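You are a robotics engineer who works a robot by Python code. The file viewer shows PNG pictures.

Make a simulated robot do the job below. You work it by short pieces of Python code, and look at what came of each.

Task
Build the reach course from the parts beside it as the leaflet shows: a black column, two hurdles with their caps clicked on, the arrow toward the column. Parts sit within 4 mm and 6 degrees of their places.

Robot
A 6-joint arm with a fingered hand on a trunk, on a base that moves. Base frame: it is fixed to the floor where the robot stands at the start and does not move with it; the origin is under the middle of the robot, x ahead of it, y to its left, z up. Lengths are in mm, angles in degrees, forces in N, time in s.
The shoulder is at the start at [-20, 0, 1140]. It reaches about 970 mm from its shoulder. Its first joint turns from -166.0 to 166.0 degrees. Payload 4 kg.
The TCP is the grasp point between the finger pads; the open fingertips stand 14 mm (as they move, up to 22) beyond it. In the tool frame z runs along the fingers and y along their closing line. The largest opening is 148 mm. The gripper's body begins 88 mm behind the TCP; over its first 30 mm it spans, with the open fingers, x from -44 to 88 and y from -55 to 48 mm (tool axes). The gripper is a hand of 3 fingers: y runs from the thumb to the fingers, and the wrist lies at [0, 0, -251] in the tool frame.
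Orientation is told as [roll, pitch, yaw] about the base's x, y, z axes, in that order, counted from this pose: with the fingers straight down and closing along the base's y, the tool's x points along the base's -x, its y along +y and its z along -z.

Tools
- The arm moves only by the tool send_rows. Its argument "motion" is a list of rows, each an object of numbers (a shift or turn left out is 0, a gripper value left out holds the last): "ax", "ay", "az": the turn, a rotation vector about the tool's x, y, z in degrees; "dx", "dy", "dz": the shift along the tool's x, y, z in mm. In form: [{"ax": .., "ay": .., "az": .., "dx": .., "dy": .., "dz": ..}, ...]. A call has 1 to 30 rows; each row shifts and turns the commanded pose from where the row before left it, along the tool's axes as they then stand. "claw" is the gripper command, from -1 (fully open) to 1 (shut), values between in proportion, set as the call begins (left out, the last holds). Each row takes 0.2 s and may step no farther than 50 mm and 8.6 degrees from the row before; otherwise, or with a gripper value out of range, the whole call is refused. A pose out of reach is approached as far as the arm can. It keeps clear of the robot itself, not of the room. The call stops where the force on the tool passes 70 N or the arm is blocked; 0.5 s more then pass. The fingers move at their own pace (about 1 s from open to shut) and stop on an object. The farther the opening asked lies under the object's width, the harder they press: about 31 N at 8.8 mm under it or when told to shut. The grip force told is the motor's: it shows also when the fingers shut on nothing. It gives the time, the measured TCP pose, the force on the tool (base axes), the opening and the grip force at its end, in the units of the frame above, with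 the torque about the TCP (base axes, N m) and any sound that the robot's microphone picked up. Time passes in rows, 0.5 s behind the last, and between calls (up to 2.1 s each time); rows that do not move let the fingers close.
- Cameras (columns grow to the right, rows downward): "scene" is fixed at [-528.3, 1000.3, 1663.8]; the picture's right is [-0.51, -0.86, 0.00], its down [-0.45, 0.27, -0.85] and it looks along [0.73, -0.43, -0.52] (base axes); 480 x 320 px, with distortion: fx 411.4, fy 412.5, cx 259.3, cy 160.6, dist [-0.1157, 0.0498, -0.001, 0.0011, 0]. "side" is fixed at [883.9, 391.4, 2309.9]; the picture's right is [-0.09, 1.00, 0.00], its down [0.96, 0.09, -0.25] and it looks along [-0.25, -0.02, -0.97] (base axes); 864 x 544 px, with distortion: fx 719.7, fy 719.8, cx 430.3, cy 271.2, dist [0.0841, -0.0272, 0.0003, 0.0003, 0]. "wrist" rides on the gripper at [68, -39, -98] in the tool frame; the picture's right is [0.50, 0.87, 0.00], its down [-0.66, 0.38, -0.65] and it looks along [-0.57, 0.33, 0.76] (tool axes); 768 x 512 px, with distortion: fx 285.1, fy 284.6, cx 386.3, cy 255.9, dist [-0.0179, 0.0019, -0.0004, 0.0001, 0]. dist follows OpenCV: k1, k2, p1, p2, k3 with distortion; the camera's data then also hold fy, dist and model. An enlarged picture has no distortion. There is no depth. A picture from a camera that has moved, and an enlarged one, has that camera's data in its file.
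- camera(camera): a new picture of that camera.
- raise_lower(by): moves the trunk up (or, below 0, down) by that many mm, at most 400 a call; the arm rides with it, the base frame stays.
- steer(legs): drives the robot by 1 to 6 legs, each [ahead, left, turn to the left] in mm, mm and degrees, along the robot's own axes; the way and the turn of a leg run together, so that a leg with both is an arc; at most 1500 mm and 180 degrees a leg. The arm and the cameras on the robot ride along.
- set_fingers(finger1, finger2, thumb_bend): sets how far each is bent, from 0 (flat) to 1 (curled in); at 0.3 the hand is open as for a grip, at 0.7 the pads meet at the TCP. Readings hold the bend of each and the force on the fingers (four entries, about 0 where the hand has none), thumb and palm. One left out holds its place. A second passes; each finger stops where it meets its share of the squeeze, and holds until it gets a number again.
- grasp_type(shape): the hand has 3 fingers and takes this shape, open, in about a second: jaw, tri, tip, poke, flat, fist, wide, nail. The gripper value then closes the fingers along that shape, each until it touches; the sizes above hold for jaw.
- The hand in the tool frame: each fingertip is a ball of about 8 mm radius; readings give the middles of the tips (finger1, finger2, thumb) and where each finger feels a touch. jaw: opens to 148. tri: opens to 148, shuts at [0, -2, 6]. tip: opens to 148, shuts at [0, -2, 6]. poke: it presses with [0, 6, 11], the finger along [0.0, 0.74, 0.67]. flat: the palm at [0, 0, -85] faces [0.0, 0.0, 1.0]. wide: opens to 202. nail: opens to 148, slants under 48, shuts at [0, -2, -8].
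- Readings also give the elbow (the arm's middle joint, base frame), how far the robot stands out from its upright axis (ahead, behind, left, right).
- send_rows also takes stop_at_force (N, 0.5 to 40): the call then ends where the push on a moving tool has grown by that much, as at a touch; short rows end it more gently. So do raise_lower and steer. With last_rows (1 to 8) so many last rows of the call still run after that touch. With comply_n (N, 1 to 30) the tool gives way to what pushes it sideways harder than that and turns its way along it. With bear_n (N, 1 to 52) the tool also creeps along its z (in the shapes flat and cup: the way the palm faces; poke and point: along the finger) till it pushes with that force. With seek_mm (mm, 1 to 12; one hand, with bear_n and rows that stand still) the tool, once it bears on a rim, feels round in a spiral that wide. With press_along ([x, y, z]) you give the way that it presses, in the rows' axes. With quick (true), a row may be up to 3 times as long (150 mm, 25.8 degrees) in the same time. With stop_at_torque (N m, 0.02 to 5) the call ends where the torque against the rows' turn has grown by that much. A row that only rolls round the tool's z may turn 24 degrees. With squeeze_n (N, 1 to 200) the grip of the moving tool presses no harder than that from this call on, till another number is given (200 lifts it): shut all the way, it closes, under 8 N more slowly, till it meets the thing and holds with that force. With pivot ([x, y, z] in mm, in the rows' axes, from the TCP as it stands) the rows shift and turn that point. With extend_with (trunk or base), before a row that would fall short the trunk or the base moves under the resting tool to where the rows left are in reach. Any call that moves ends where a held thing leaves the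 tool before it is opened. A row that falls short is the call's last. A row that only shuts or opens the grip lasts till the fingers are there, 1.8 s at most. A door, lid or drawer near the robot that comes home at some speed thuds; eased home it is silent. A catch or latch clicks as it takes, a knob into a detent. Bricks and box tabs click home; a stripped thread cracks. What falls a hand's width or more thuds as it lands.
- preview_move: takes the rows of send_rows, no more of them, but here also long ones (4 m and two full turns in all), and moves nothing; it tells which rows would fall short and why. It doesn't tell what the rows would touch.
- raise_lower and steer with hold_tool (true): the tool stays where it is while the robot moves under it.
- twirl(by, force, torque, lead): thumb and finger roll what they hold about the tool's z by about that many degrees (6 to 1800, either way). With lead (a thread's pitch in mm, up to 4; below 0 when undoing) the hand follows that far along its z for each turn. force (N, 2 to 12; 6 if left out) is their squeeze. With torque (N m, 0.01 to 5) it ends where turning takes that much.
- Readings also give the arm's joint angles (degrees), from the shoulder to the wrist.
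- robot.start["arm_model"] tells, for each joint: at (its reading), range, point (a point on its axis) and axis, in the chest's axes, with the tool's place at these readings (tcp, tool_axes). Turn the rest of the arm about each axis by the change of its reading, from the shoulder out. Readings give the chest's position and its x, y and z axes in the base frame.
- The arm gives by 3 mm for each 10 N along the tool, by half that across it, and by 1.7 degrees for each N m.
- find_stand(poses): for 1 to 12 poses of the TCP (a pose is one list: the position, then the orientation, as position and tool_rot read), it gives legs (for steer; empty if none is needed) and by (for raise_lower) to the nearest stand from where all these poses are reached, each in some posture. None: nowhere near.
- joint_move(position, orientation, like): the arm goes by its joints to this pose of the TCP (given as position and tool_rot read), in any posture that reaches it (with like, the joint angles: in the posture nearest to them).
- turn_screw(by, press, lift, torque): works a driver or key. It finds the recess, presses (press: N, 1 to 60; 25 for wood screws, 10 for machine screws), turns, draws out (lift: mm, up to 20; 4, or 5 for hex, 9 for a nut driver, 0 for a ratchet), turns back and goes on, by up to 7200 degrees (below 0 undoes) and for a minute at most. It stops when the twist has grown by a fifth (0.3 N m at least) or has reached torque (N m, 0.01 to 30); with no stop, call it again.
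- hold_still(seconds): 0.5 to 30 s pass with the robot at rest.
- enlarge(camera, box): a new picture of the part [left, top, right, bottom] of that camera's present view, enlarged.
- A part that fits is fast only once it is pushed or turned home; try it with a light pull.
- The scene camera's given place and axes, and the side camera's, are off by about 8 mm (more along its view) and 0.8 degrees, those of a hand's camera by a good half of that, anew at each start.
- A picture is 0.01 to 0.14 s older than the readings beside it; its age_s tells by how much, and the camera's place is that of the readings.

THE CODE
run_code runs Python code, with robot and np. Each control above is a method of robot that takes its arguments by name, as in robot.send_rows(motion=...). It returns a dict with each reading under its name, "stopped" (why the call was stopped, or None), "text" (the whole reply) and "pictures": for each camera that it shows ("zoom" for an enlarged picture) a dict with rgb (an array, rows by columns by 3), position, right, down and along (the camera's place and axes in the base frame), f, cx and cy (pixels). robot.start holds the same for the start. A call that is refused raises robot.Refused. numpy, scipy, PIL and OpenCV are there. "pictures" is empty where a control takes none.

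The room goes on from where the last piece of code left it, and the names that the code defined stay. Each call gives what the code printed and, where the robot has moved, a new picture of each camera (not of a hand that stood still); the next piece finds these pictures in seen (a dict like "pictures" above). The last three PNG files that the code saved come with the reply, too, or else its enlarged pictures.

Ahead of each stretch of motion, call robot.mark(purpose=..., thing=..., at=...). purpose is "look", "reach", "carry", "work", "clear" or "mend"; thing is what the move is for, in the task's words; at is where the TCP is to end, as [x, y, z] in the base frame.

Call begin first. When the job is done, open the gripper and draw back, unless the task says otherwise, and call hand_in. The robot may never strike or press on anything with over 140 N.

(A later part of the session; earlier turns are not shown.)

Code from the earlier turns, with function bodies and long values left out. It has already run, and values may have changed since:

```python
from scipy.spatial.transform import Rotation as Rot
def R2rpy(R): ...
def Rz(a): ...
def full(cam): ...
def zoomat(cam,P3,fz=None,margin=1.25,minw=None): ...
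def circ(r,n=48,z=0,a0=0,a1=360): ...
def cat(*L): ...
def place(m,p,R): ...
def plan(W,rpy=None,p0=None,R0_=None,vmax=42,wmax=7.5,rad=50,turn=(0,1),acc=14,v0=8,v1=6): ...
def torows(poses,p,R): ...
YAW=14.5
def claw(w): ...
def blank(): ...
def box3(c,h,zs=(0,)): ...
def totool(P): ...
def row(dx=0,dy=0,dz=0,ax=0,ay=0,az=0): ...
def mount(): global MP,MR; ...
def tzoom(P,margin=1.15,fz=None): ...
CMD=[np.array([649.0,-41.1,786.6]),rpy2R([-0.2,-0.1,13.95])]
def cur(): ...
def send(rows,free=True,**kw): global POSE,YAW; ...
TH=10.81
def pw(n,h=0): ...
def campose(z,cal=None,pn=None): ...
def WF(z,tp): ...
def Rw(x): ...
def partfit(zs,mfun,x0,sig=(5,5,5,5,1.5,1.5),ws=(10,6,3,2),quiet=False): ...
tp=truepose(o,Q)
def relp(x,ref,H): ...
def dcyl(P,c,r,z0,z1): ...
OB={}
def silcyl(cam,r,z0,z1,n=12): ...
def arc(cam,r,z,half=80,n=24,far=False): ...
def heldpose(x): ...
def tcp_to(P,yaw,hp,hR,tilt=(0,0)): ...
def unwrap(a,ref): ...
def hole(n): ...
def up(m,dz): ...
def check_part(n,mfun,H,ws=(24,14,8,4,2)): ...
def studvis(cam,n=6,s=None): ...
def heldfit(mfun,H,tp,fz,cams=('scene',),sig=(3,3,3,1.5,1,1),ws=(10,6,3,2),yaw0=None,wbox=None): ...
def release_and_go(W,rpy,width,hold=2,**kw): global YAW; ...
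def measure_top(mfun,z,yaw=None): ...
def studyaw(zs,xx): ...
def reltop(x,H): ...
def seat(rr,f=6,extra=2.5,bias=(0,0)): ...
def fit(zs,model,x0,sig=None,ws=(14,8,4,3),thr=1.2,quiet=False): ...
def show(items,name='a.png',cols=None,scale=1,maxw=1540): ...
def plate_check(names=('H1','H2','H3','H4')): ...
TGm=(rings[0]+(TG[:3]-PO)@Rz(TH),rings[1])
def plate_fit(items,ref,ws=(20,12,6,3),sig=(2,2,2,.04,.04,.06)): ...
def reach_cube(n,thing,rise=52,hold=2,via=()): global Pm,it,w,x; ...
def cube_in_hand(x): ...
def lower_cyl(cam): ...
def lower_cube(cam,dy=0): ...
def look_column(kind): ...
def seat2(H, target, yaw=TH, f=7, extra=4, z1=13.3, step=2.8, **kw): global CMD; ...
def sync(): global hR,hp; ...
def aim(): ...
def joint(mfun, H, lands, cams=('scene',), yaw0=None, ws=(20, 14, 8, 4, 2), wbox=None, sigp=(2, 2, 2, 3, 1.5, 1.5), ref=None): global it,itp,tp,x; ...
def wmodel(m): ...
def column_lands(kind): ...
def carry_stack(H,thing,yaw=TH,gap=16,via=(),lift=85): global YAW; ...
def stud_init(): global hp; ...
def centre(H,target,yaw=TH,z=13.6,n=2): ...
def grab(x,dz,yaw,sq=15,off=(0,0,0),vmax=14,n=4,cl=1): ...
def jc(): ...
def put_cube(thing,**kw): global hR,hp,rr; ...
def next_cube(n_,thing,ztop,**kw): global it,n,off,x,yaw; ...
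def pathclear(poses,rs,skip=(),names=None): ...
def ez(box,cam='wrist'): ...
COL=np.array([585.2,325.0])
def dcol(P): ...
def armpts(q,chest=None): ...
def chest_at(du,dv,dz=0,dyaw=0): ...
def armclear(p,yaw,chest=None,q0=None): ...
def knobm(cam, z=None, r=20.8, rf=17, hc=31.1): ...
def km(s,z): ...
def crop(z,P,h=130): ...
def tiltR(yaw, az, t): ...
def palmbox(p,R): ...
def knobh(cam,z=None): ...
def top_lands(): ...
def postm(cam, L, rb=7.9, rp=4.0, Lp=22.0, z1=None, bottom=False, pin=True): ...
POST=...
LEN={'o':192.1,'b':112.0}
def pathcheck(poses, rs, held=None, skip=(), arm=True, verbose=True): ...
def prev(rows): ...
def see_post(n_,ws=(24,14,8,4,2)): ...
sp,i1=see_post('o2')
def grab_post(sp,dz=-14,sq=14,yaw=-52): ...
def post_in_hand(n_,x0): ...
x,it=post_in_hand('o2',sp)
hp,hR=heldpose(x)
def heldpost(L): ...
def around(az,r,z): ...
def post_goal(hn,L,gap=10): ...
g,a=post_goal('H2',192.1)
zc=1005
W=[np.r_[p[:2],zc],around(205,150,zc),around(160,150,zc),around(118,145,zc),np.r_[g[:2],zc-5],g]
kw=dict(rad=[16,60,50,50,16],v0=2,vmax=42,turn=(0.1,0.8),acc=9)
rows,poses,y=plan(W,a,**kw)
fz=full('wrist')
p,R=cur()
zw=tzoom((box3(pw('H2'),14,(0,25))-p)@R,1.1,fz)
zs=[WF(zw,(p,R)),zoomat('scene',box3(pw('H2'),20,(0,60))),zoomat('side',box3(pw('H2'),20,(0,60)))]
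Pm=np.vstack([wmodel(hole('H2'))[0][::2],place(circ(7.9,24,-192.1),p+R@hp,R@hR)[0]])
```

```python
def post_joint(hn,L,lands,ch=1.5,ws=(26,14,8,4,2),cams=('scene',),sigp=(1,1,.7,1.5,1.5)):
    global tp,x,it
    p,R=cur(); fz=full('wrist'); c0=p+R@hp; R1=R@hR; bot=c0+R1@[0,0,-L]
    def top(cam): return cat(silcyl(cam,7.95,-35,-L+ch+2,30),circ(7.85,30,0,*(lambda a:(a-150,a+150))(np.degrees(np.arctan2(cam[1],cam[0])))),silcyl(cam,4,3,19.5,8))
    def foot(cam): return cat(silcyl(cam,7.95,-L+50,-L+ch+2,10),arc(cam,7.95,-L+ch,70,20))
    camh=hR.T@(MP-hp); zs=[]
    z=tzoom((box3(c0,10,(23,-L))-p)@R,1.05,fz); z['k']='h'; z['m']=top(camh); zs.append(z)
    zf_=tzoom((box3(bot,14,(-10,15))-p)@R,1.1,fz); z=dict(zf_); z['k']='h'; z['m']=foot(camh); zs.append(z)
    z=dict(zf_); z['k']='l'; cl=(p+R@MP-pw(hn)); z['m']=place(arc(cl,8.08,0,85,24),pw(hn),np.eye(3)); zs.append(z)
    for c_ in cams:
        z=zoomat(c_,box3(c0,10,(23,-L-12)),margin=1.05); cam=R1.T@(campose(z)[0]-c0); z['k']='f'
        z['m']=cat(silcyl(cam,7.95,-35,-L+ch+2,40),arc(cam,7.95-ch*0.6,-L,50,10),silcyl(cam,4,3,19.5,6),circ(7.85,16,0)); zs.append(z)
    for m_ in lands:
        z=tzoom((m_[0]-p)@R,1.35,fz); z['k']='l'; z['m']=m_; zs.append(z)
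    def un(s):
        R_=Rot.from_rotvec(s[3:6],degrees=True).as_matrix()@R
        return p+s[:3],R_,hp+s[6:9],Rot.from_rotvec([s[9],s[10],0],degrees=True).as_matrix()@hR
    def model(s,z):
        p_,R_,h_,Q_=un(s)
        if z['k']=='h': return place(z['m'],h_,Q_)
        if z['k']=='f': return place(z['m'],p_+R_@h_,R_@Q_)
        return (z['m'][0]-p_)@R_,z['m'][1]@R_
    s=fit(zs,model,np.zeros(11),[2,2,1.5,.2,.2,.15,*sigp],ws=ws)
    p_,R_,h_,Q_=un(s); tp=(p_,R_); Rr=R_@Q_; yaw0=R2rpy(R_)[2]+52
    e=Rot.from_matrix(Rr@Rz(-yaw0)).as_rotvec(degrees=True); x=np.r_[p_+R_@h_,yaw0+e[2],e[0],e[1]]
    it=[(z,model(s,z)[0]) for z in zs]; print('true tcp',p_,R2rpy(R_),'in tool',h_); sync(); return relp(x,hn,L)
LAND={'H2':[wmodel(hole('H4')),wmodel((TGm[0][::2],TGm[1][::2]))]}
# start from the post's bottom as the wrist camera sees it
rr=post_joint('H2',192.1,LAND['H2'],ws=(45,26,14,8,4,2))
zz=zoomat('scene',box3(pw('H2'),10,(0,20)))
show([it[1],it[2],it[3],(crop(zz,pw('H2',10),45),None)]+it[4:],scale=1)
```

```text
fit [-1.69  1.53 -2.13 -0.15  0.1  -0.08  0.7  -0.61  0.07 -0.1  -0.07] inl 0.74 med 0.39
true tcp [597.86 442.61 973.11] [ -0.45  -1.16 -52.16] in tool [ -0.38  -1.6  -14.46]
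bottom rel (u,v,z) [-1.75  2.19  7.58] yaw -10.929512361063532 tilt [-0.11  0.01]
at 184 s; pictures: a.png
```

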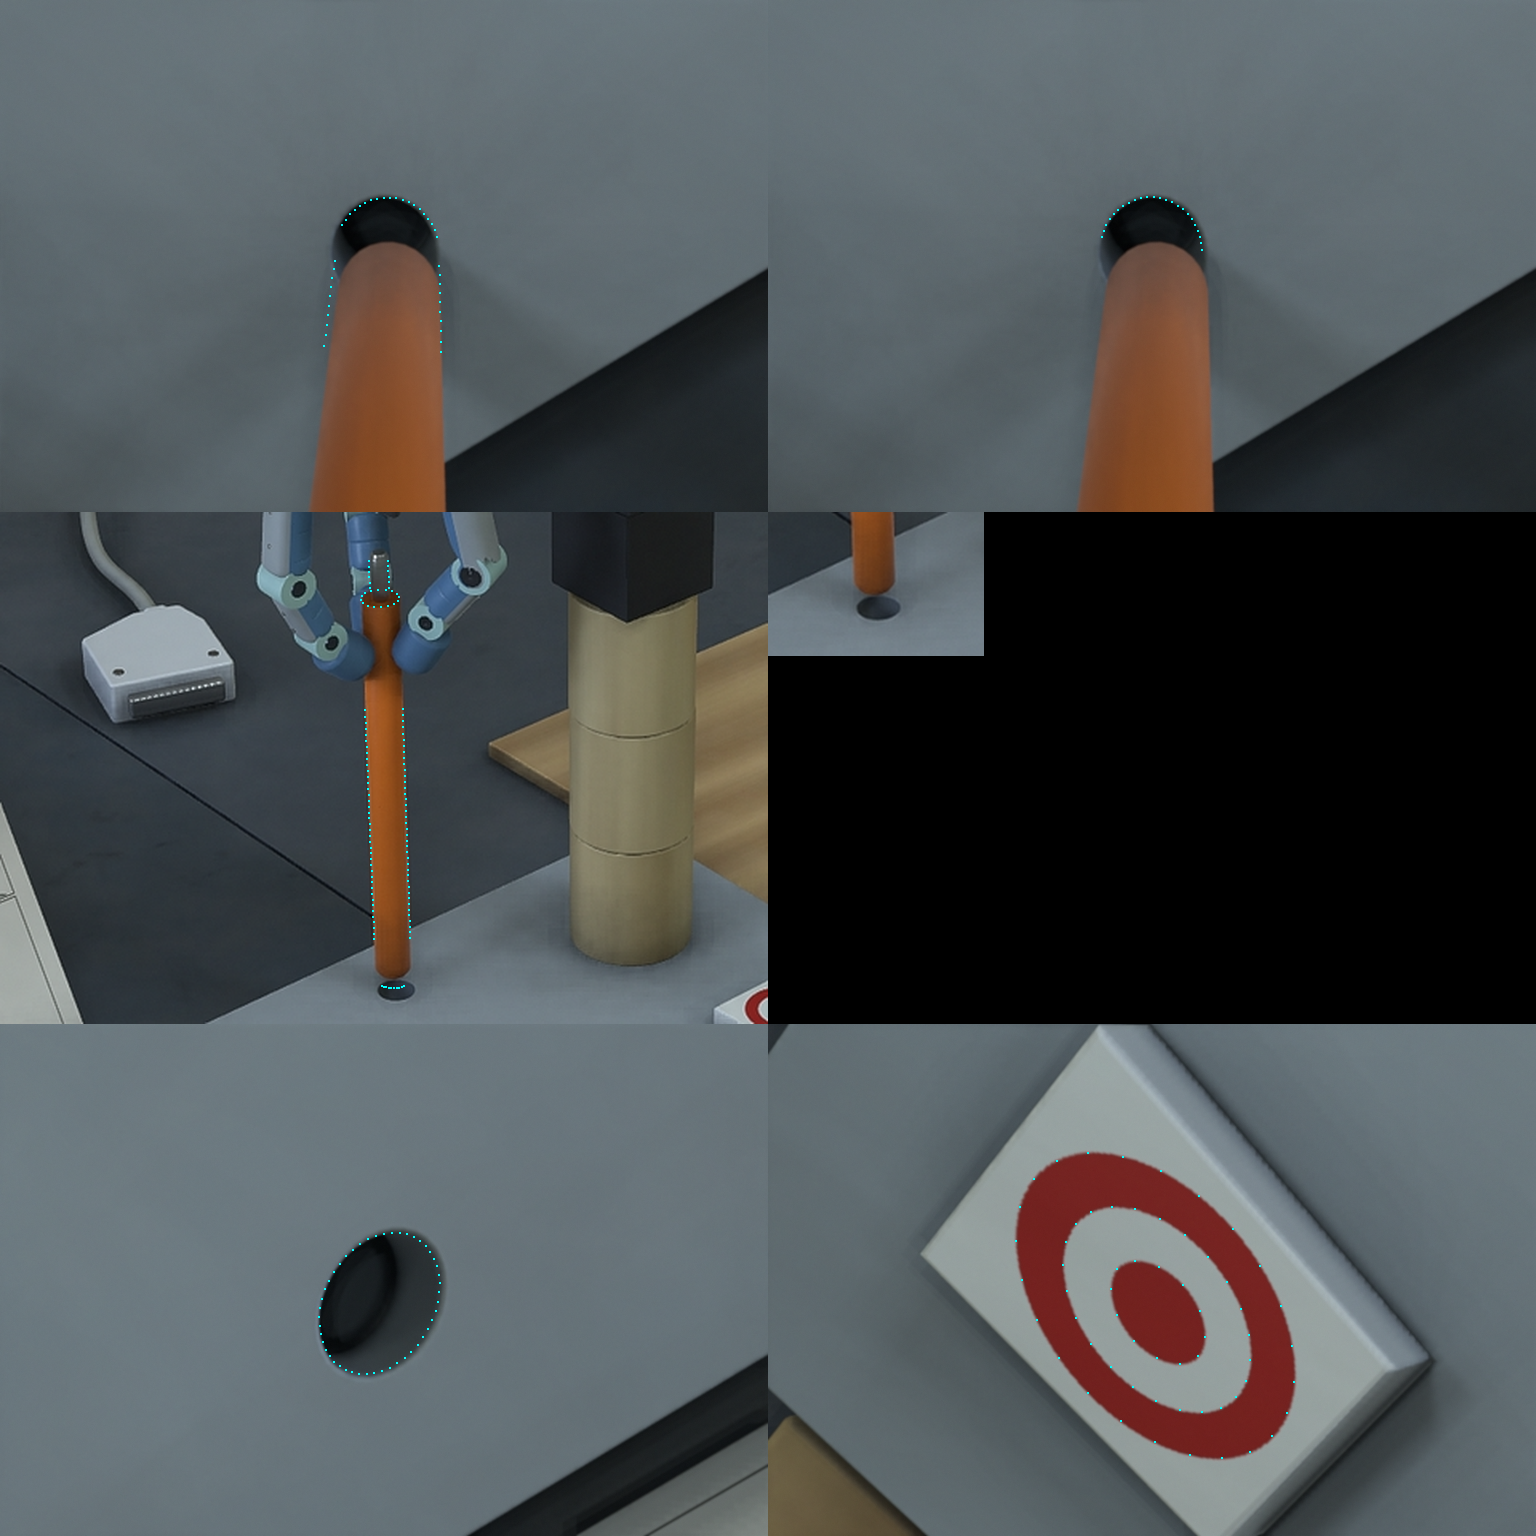

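```python
zz=zoomat('scene',box3(pw('H2'),10,(0,20)))
def chroma(z,k):
    im=z['rgb'].astype(float); c=(im[...,0]-im[...,2])*(1 if k=='o' else -1)
    w={a:b for a,b in z.items() if not a.endswith('_') or a in('p_','Rf_')}; w['rgb']=np.repeat(np.clip(80+c*2.0,0,255)[...,None],3,2).astype(np.uint8); return w
print(it[1][0].keys())
zf_=it[1][0]
show([(crop(zz,pw('H2',14),40),None),(crop(chroma(zz,'o'),pw('H2',14),40),None),(crop(zf_,totool(pw('H2',14)),120),None),(crop(chroma(zf_,'o'),totool(pw('H2',14)),120),None)][:2],scale=6,name='b.png')
show([(crop(zf_,totool(pw('H2',24)),120),None),(crop(chroma(zf_,'o'),totool(pw('H2',24)),120),None)],scale=2.1)
```

```text
dict_keys(['position', 'right', 'down', 'along', 'f', 'cx', 'cy', 'age_s', 'rgb', 'cam', 'pose', 'k', 'm', 'g'])
at 184 s; pictures: b.png, a.png
```

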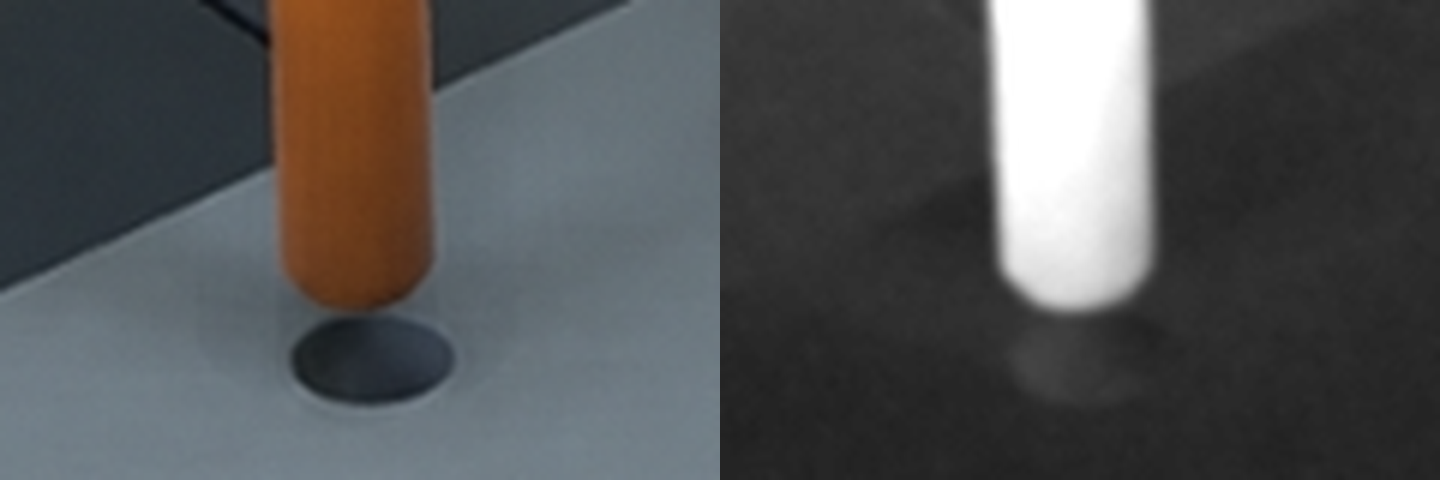

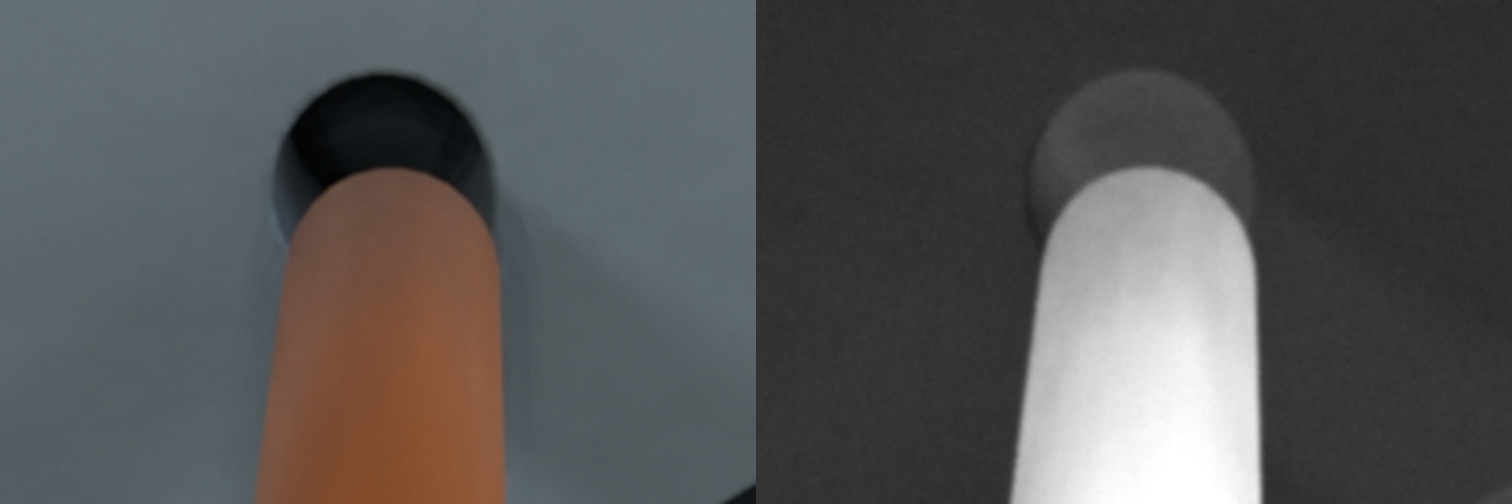

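```python
def chroma(z,k):
    im=z['rgb'].astype(float); c=(im[...,0]-im[...,2])*(1 if k=='o' else -1)
    w={a:b for a,b in z.items() if a!='g'}; w['rgb']=np.repeat(np.clip(100+c*1.0,0,255)[...,None],3,2).astype(np.uint8); return w
def post_joint(hn,L,lands,col='o',ch=2.,ws=(45,26,14,8,4,2),cams=('scene',),sigp=(1,1,.7,1.5,1.5),free=0.01,rf=7.85,ownhole=True):
    global tp,x,it
    p,R=cur(); fz=full('wrist'); c0=p+R@hp; R1=R@hR; bot=c0+R1@[0,0,-L]
    def top(cam,L,rf): return cat(silcyl(cam,7.95,-35,-L+ch+2,30),circ(7.85,30,0,*(lambda a:(a-150,a+150))(np.degrees(np.arctan2(cam[1],cam[0])))),silcyl(cam,4,3,19.5,8))
    def foot(cam,L,rf): return cat(silcyl(cam,rf,-L+50,-L+ch+2,10),arc(cam,rf,-L+ch,70,24))
    def far(cam,L,rf): return cat(silcyl(cam,rf,-35,-L+ch+2,30),arc(cam,rf-1.4,-L,50,12))
    def fartop(cam,L,rf): return cat(silcyl(cam,4,3,19.5,6),circ(7.85,16,0))
    camh=hR.T@(MP-hp); zs=[]
    def add(z,k,f,cam=None): z=dict(z); z.pop('g',None); z['k']=k; z['f_m']=f; z['c_m']=cam; zs.append(z)
    add(tzoom((box3(c0,10,(23,-L))-p)@R,1.05,fz),'h',top,camh)
    zf_=tzoom((box3(bot,14,(-10,15))-p)@R,1.1,fz); add(chroma(zf_,col),'h',foot,camh)
    if ownhole: add(zf_,'l',place(arc(p+R@MP-pw(hn),8.08,0,60,20),pw(hn),np.eye(3)))
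    for c_ in cams:
        z=zoomat(c_,box3(c0,10,(23,-L-12)),margin=1.05); cam=R1.T@(campose(z)[0]-c0); add(chroma(z,col),'f',far,cam); add(z,'f',fartop,cam)
    for m_ in lands: add(tzoom((m_[0]-p)@R,1.35,fz),'l',m_)
    def un(s):
        R_=Rot.from_rotvec(s[3:6],degrees=True).as_matrix()@R
        return p+s[:3],R_,hp+s[6:9],Rot.from_rotvec([s[9],s[10],0],degrees=True).as_matrix()@hR
    def model(s,z):
        p_,R_,h_,Q_=un(s)
        if z['k']=='l': return (z['f_m'][0]-p_)@R_,z['f_m'][1]@R_
        m=z['f_m'](z['c_m'],L+s[11],rf+s[12])
        return place(m,h_,Q_) if z['k']=='h' else place(m,p_+R_@h_,R_@Q_)
    # first the landmarks alone, then the foot, then all together
    sg=np.array([2,2,1.5,.2,.2,.15,*sigp,free*10,free])
    s=fit([z for z in zs if z['k']=='l' and (len(z['f_m'][0])!=20 or not lands)],model,np.zeros(13),sg,ws=(24,12,6),quiet=True)
    s1=fit([zs[1]],lambda t,z:model(np.r_[s[:9],t,0,0],z),[0,0],[2,2],ws=ws[:4],quiet=True); s0=np.r_[s[:9],s1,0,0]
    s=s0+fit(zs,lambda t,z:model(s0+t,z),np.zeros(13),sg,ws=(8,5,3,2),quiet=True); print('s',s,'inl %.2f med %.2f'%fit.q)
    p_,R_,h_,Q_=un(s); tp=(p_,R_); Rr=R_@Q_; yaw0=R2rpy(Rr)[2]; yaw0=np.degrees(np.arctan2(Rr[1,0],Rr[0,0]))
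    e=Rot.from_matrix(Rr@Rz(-yaw0)).as_rotvec(degrees=True); x=np.r_[p_+R_@h_,yaw0+e[2],e[0],e[1]]
    it=[(z,model(s,z)[0]) for z in zs]; print('true tcp',p_,R2rpy(R_),'in tool',h_); sync(); return relp(x,hn,L+s[11])
rr=post_joint('H2',192.1,LAND['H2'],free=0.3)
show(it[:4])
```

```text
s [-2.01  1.25 -1.9  -0.06  0.02 -0.06  0.12 -0.08 -0.17 -0.96 -1.55 -1.17  0.16] inl 0.89 med 0.25
true tcp [597.53 442.33 973.34] [ -0.33  -1.15 -52.14] in tool [ -0.27  -1.68 -14.63]
bottom rel (u,v,z) [ 3.23 -0.9   9.25] yaw -10.877636870028967 tilt [-0.66 -1.77]
at 184 s; pictures: a.png
```

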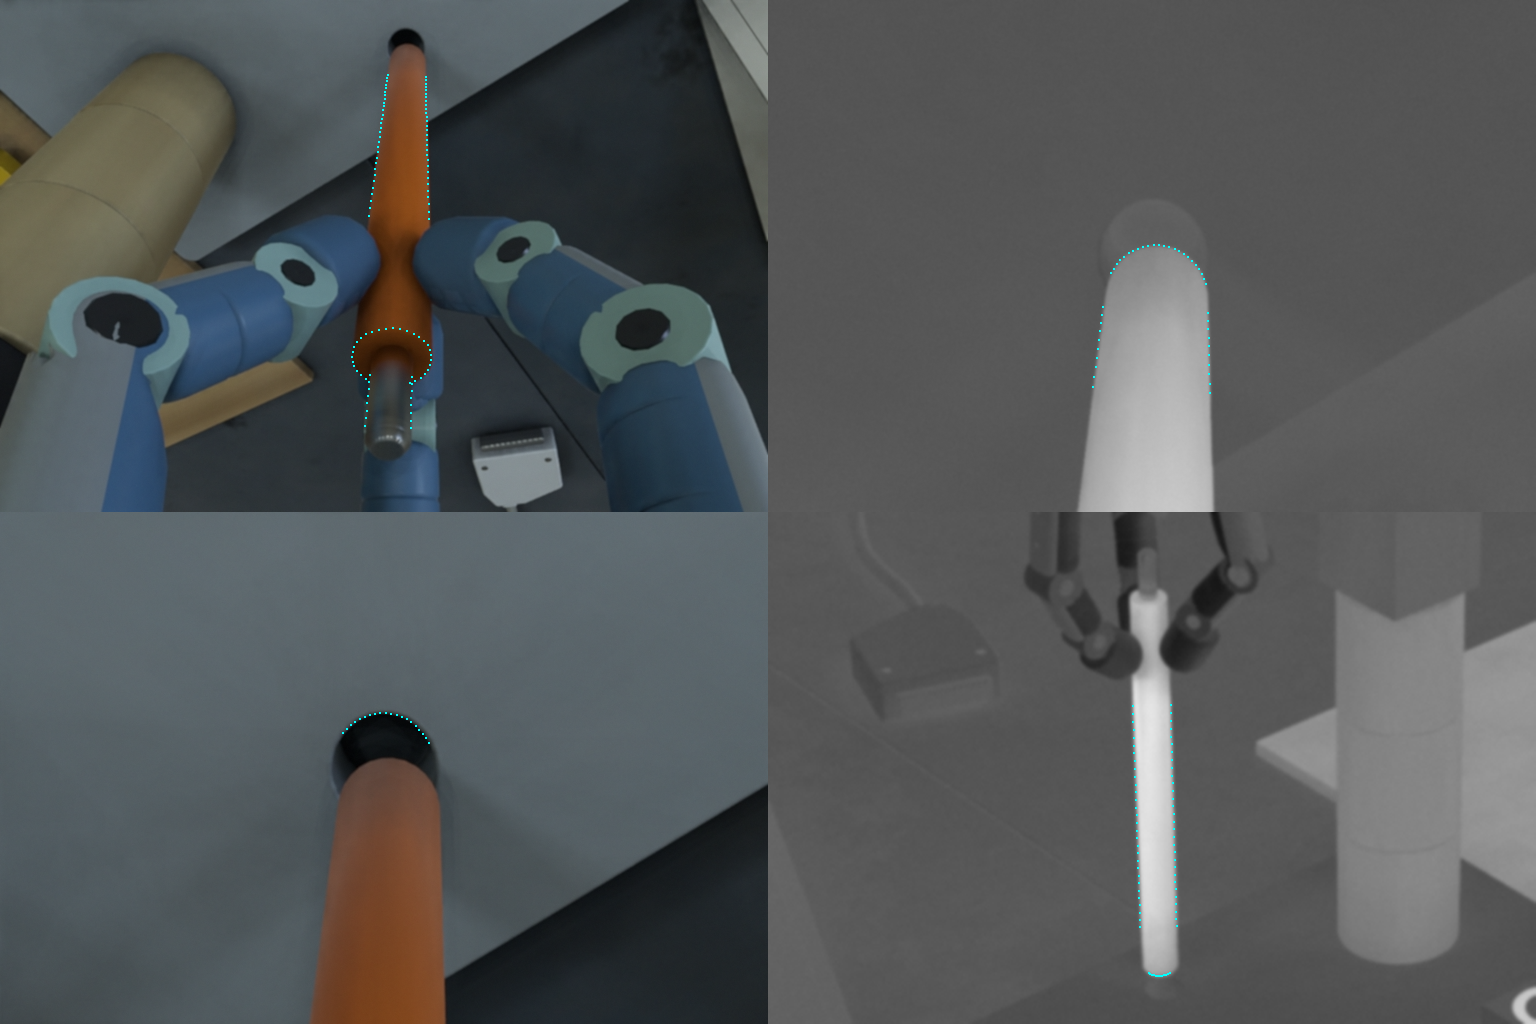

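```python
r=centre(191.5,pw('H2'),yaw=x[3],z=3.5,n=2)
rr=post_joint('H2',191.5,LAND['H2'],free=0.1,rf=8.0,ws=(16,10,6,4),ownhole=False,sigp=(.5,.5,.5,.5,.5))
show([it[1],it[2]])
```

```text
STOP: None | t 184.9 | position [603.2, 439.2, 968.8] | tool_rot [-1.3, -0.1, -52.0] | contact_force [0.3, 0.6, -0.7] | ft_torque [-0.03, 0.01, 0.0] | grip_width 11.5 | finger_force 14.1 | bend [0.68, 0.68, 0.66] | finger forces [12.2, 11.5, 0.1, 0.0, 14.2, 0.0] | fingertips [[11.6, 6.4, 6.0], [-9.8, 5.2, 4.9], [-0.1, -14.4, 6.6]]
   > touch: [[7.6, 2.9, 6.6], [-7.6, 2.0, 6.7], [-0.2, -8.7, 6.0]]
   > joints allow a turn about the tool's z of: [160.0, -180.0]
   e [ 3.56 -1.37  0.55] [-0.43 -0.36  0.13] q [-28.  16. 100.  -5.  56.   7.]
s [-0.26 -0.69 -0.19 -0.18 -0.06  0.05  0.02 -0.14 -0.17  0.08  0.42 -0.68 -0.  ] inl 0.90 med 0.27
true tcp [600.27 439.54 968.2 ] [ -1.39   0.14 -52.05] in tool [ -0.25  -1.82 -14.8 ]
bottom rel (u,v,z) [-0.29 -1.01  4.31] yaw -10.80737157635515 tilt [-0.01  0.17]
at 185 s; pictures: scene, wrist, side, a.png
```

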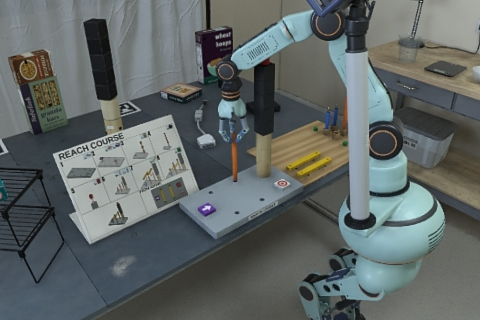

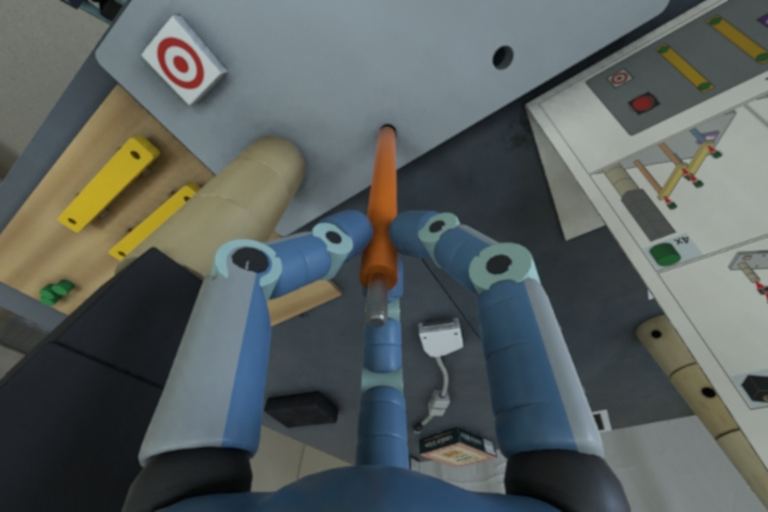

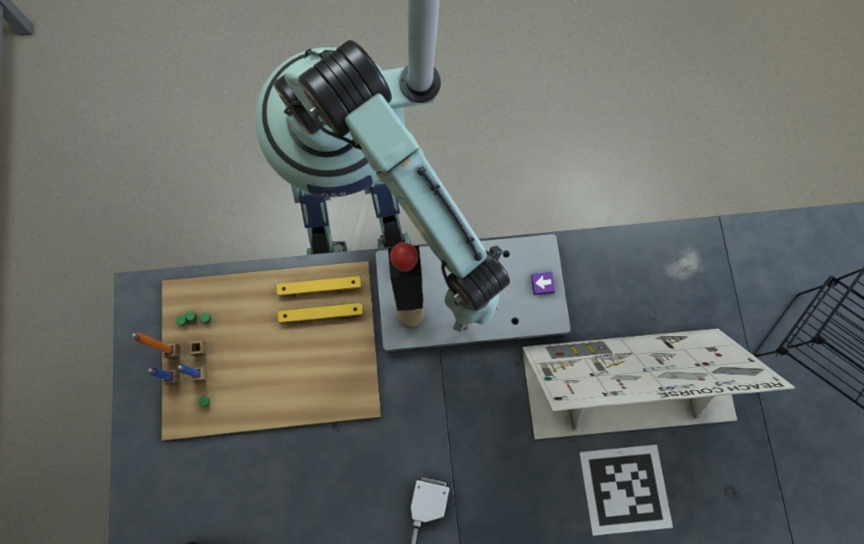

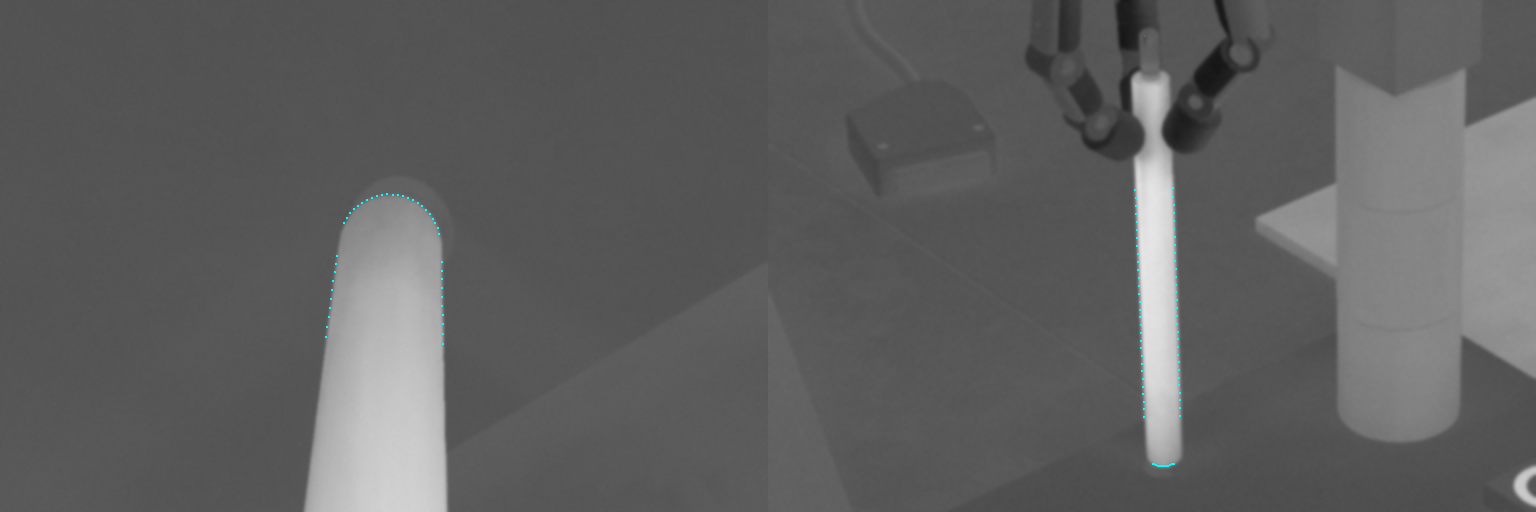

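```python
def insert(H,target,depth,f=7,z1=2.0,step=3.0,**kw):
    hp_=(x[:3]-tp[0])@tp[1]; hR_=tp[1].T@Rw(x[3:]); z0=(x[:3]+Rw(x[3:])@[0,0,-H])[2]-target[2]
    R=Rw([x[3],0,0])@hR_.T; zs=[min(z0,max(z1,z0-2.5))]; n=int(np.ceil((zs[0]+depth)/step)); zs+=list(np.linspace(zs[0],-depth,n+1)[1:])
    poses=[(np.asarray(target)+[0,0,H+z]-R@hp_,R) for z in zs]
    CMD[0]=tp[0].copy(); CMD[1]=tp[1].copy()
    return send(torows(poses,*tp),stop_at_force=f,**kw)
r=insert(191.5,pw('H2'),23)
def post_top(hn,L,x0=None,cams=('scene','side'),vis=None):
    # the standing or held post from the fixed cameras
    c=pw(hn,L-16) if x0 is None else x0; vis=vis or L-25; B=box3(c,12,(26,-vis))
    zs=[zoomat(c_,B,margin=1.1) for c_ in cams]
    xx,it=partfit(zs,lambda cam,z=None:postm(cam,vis,7.95,4.0,21.5),[*c,0,0,0],(3,3,5,.01,2,2),(10,6,3,2))
    print('shoulder rel hole (u,v,z)',(xx[:3]-pw(hn))@Rz(TH),'tilt',xx[4:]); return xx,it
p,R=cur(); xx,it2=post_top('H2',192,p+R@hp,cams=('scene',))
fz=full('wrist'); zw=tzoom((box3(pw('H2'),14,(0,25))-p)@R,1.1,fz)
show(it2+[(zw,None)])
```

```text
STOP: None | t 187.1 | position [601.5, 440.3, 942.9] | tool_rot [-1.3, -0.1, -52.0] | contact_force [0.3, -0.2, 3.0] | ft_torque [0.01, 0.02, -0.04] | grip_width 11.5 | finger_force 13.8 | bend [0.68, 0.68, 0.66] | finger forces [12.6, 11.9, 0.0, 0.0, 14.6, 0.1] | fingertips [[11.6, 6.4, 6.0], [-9.8, 5.2, 4.9], [-0.1, -14.4, 6.6]]
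   > touch: [[6.8, 3.4, 6.0], [-6.8, 1.5, 4.9], [-0.2, -8.1, 5.7]]
   > joints allow a turn about the tool's z of: [160.0, -180.0]
   e [ 1.66 -0.26  1.33] [-0.14 -0.04  0.05] q [-28.  19. 101.  -6.  53.   8.]
fit [598.94 439.72 957.78   0.     1.08   2.31] inl 0.84 med 0.24
shoulder rel hole (u,v,z) [  0.17   0.25 169.87] tilt [1.08 2.31]
at 187 s; pictures: scene, wrist, side, a.png
```

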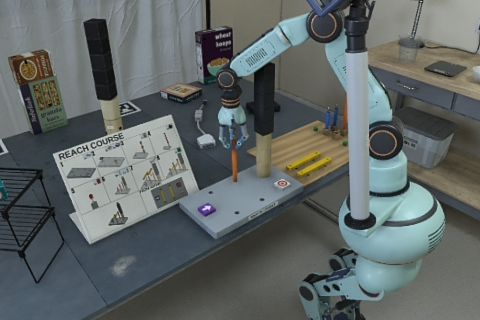

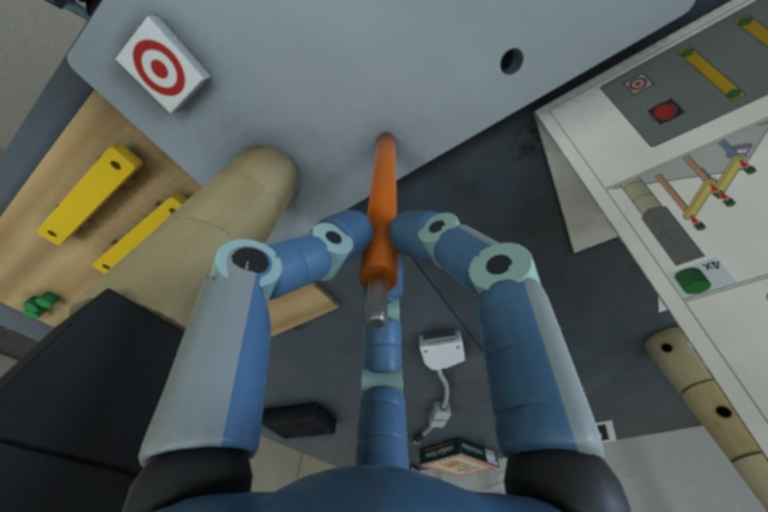

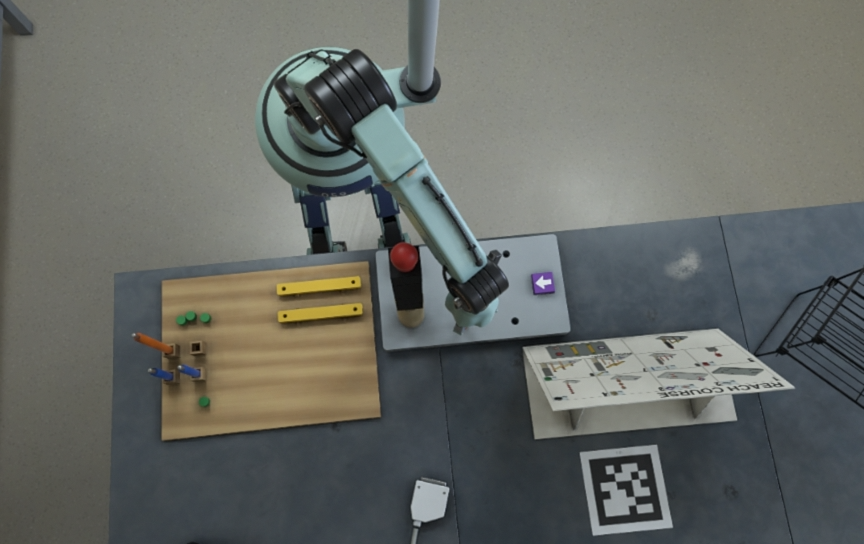

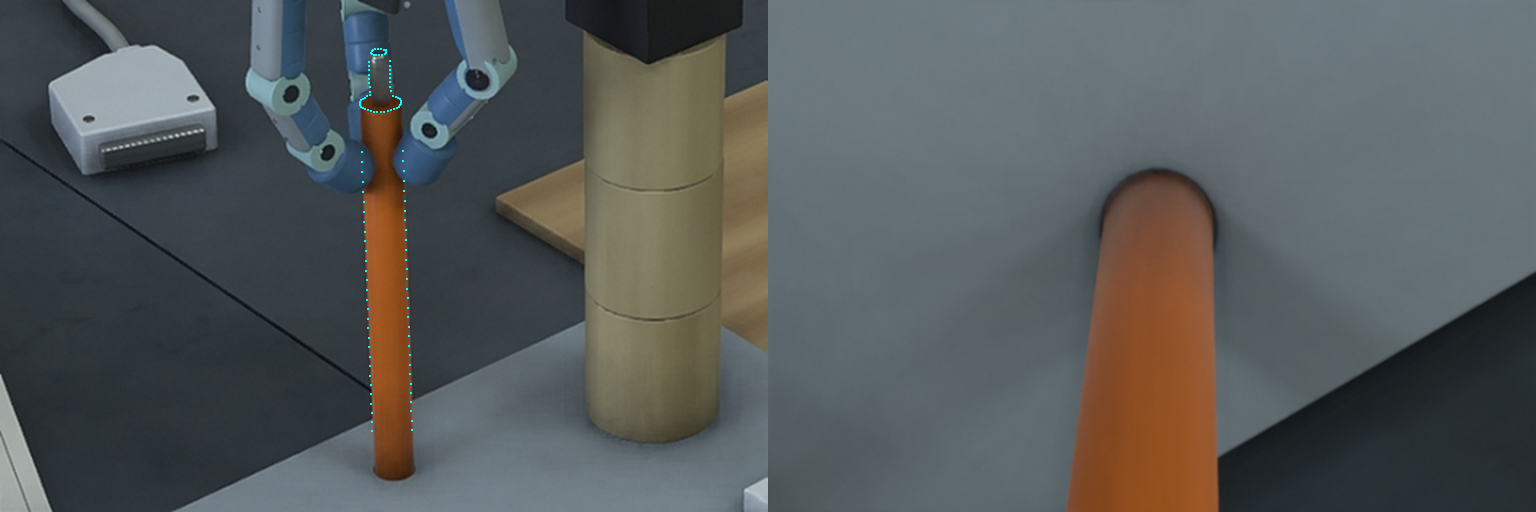

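```python
def addpost(hn,L):
    c=pw(hn); OB['P'+hn[1]]=lambda P,c=c,L=L: np.minimum(dcyl(P,c,8,c[2],c[2]+L-22),dcyl(P,c,4,c[2],c[2]+L))
addpost('H2',192)
CMD[0]=pw('H2',170)-R@hp+[0,0,-0.3]; p,R=cur(); print(p)
c=POST['o1']; hov=c+[0,0,44]; zc=1012
W=[np.r_[p[:2],zc],around(118,145,zc),around(160,150,zc),around(205,150,zc),hov+[-20,40,12],hov]
kw=dict(rad=[16,50,50,60,30],v0=5,vmax=46,turn=(0.1,0.8))
rows,poses,y=plan(W,[0,0,-52],**kw); print(len(rows)); cl=pathcheck(poses,(27,27,27)); print(cl); assert prev(rows) and cl[0]>7 and cl[2]>12
robot.mark(purpose='reach',thing='second orange post',at=[round(c[0]),round(c[1]),round(c[2]-14)])
r=release_and_go(W,[0,0,-52],38,2,**kw)
sp,i1=see_post('o1')
x2,it2=post_top('H2',192,pw('H2',170))
show([i1]+it2)
```

```text
[599.84 440.55 942.77]
22
hand 8P2 12P2 19P2 25P2 49col 41col 43col 54col 57col 59col 69col 89col 115col 147col 184col 167o1 125o1 86o1 49o1 22o1 15o1 18o1
arm 16 22 38 54 57 55 57 59 61 64 74 95 124 159 196 236 263 266 261 259 259 259
q range [-38. -20.  83.  -7.  53. -75.] [ 48.  25. 137.   8.  65.  19.]
(7.6346734390381314, 999, 15.281325934766926)
preview: every row is in reach
24 rows STOP: None | t 193.3 | position [704.8, -168.8, 1000.3] | tool_rot [0.4, 0.3, -51.9] | contact_force [0.0, -0.5, 0.2] | ft_torque [0.03, 0.01, -0.05] | grip_width 38.6 | finger_force 0.1 | bend [0.6, 0.6, 0.6] | finger forces [0.1, 0.0, 0.0, 0.0, 0.0, 0.1] | fingertips [[23.9, 14.1, 6.0], [-24.9, 12.8, 6.6], [0.0, -26.6, 6.0]]
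   > joints allow a turn about the tool's z of: [240.0, -90.0]
   e [ 0.28  0.96 -3.1 ] [ 0.48 -0.13  0.1 ] q [ 49.  25.  84.   8.  65. -75.]
fit [ 702.73 -170.25  963.31   -0.1     0.18] inl 0.90 med 0.29
seen-known [-1.79 -0.49  3.91]
fit [598.55 439.23 958.3   -0.     0.02  -0.07] inl 0.91 med 0.33
shoulder rel hole (u,v,z) [ -0.3   -0.15 170.39] tilt [ 0.02 -0.07]
at 193 s; pictures: scene, wrist, side, a.png
```

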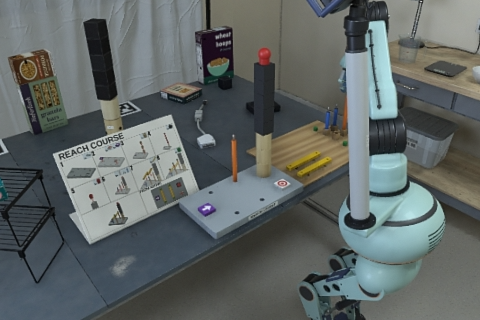

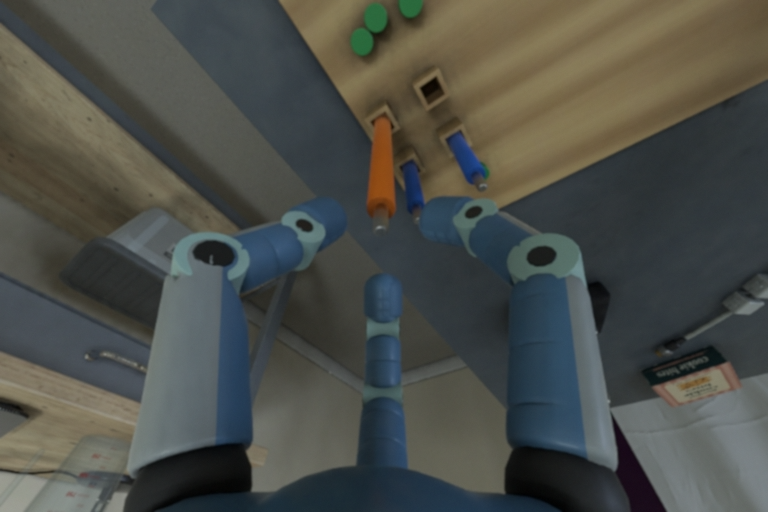

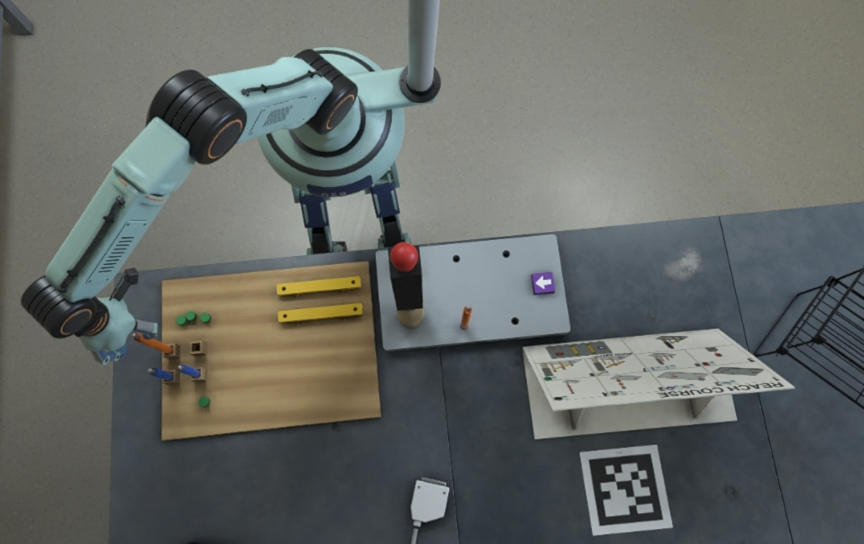

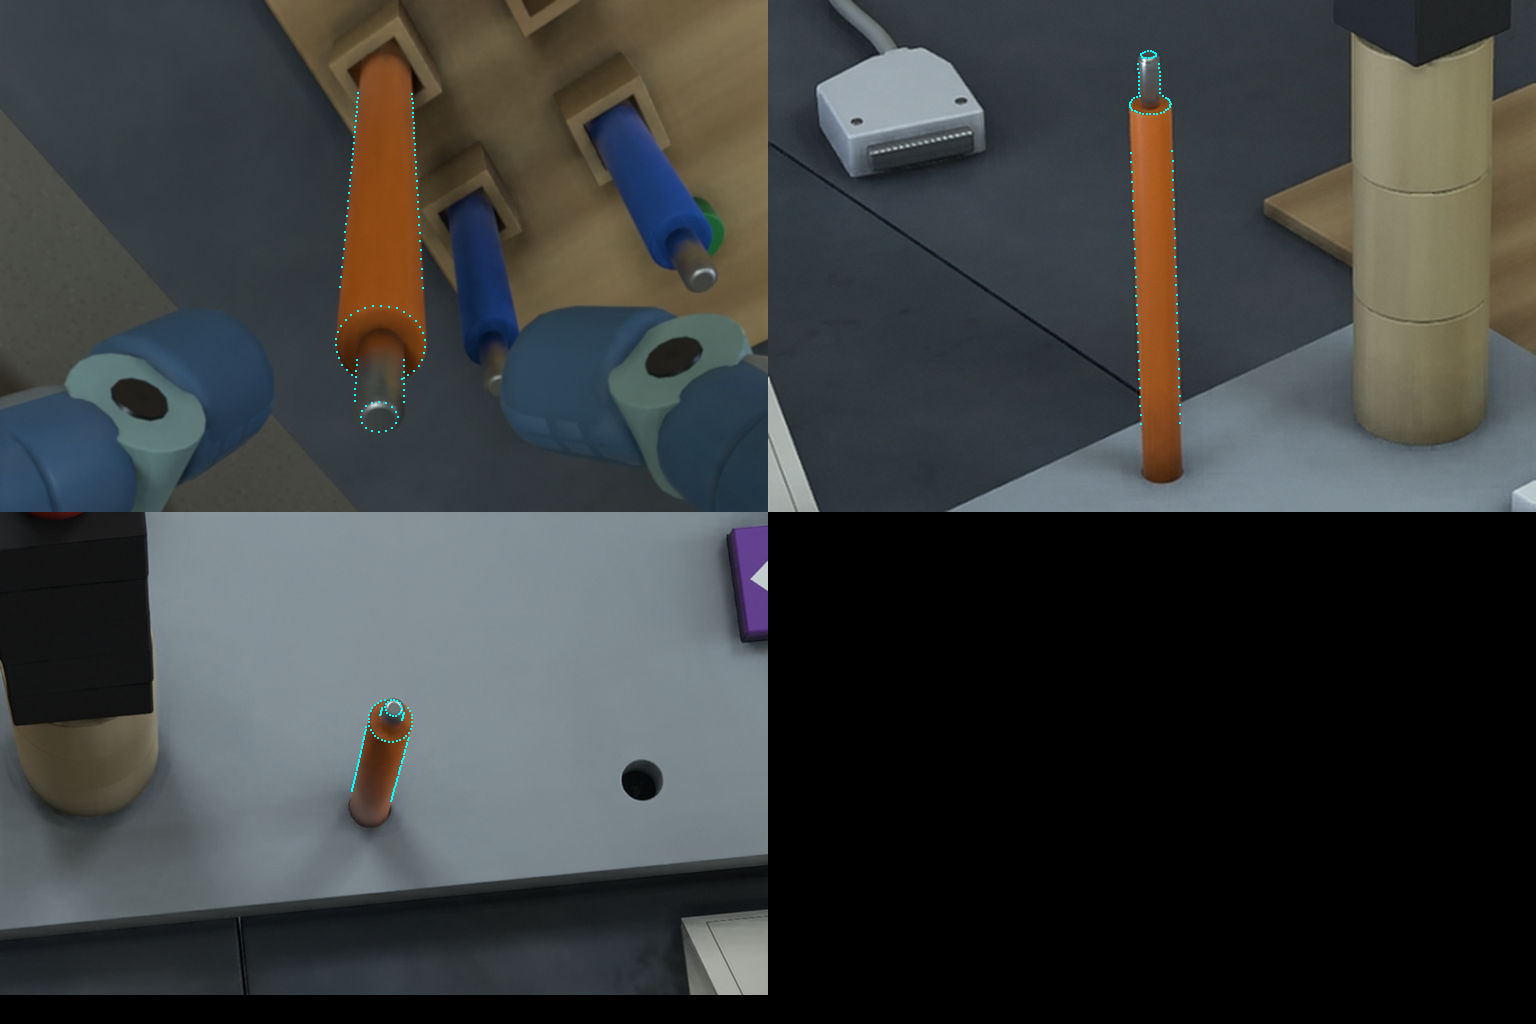

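```python
def post_in_hand(n_,x0):
    L=LEN[n_[0]]-32; p,R=cur(); z=tzoom((box3(x0,10,(23,-L))-p)@R,1.1); w=WF(z,(p,R))
    er=R@np.r_[MP[:2],0]; er[2]=0; er/=np.linalg.norm(er); et=np.cross([0,0,1],er)
    m=postm(campose(w)[0]-x0[:3],L,7.95,4.0,21.5)
    def X(s): return np.r_[s[:3],0,(er*s[3]+et*s[4])[:2]]
    s=fit([w],lambda s,z:place(m,s[:3],Rw(X(s)[3:])),[*x0[:3],0,0],[2,2,1,1.5,.03],ws=(16,8,4,2)); x=X(s)
    print('in tool',(x[:3]-p)@R,'tilt',x[4:]); return x,[(w,place(m,x[:3],Rw(x[3:]))[0])]
r=grab_post(sp); assert min(np.array(r['finger forces'])[[0,1,4]])>5
x,it=post_in_hand('o1',sp); hp,hR=heldpose(x); OB.pop('o1')
g,a=post_goal('H1',191.5,8); p,R=cur(); zc=1012
W=[np.r_[p[:2],p[2]+68],around(205,150,zc),np.r_[g[:2]+[-8,-50],zc-4],np.r_[g[:2],zc-10],g]
kw=dict(rad=[16,60,30,16],v0=2,vmax=42,turn=(0.1,0.8),acc=9)
rows,poses,y=plan(W,a,**kw); print(len(rows),g,a)
cl=pathcheck(poses,(14,14,14),heldpost(192),skip=('ho1',)); print(cl); prev(rows); print(np.round([q[0] for q in poses[:5]],1)); show(it)
```

```text
STOP: None | t 194.4 | position [705.3, -170.4, 947.1] | tool_rot [0.4, 0.2, -51.9] | contact_force [0.1, 0.2, -0.5] | ft_torque [-0.04, 0.01, -0.02] | grip_width 28.0 | finger_force 0.0 | bend [0.63, 0.63, 0.63] | finger forces [0.0, 0.0, 0.0, 0.1, 0.0, 0.0] | fingertips [[19.1, 11.3, 5.6], [-17.7, 10.6, 5.3], [-0.1, -22.5, 5.7]]
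   > joints allow a turn about the tool's z of: [240.0, -90.0]
   e [ 2.57 -0.15 -2.21] [ 0.4  -0.19  0.1 ] q [ 48.  28.  88.   9.  58. -76.]
STOP: None | t 196.2 | position [705.4, -170.5, 947.3] | tool_rot [0.4, 0.2, -51.9] | contact_force [0.0, -0.6, 0.3] | ft_torque [0.0, 0.0, 0.02] | grip_width 12.4 | finger_force 14.1 | bend [0.67, 0.67, 0.67] | finger forces [11.8, 12.5, 0.1, 0.0, 12.8, 0.0] | fingertips [[11.6, 7.0, 5.3], [-12.0, 7.3, 4.5], [-0.9, -12.3, 4.7]]
   > mean force: [0.02, 0.03, 0.24]
   > touch: [[7.2, 4.9, 5.3], [-8.4, 4.7, 4.4], [-0.4, -6.6, 5.2]]
   > joints allow a turn about the tool's z of: [240.0, -90.0]
   e [ 2.03 -0.21 -1.46] [ 0.3  -0.14  0.07] q [ 48.  28.  88.   9.  58. -76.]
fit [ 703.95 -169.36  964.25    0.66   -0.  ] inl 0.79 med 0.30
in tool [  0.75   0.71 -15.85] tilt [-0.6   0.26]
22 [451.48 410.49 971.54] [  0.75   0.4  -51.95]
hand 53b1 64b1 85b1 108b1 114b2 123b2 142b2 166b2 195b2 190col 156col 124col 95col 75col 63col 60col 60col 57col 60col 65col 63col 62col
held 34ho2 34ho2 41b1 47b1 43ho2 49ho2 73capC 98capC 131capC 167capC 200col 168col 140col 119col 108col 106col 103col 103col 106col 113col 115col 115col
arm 257 258 259 260 261 264 270 260 230 195 161 129 102 82 72 68 65 63 65 69 67 66
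q range [-41. -21.  84.  -9.  46. -76.] [ 48.  28. 138.   9.  66.  23.]
(50.384355573161145, 34.221807249872874, 62.797462530123454)
preview: every row is in reach
[[ 703.9 -170.3  954.6]
 [ 703.9 -170.3  969.3]
 [ 703.9 -170.3  992.4]
 [ 696.9 -158.5 1016.2]
 [ 676.9 -124.6 1015.9]]
at 196 s; pictures: scene, wrist, side, a.png
```

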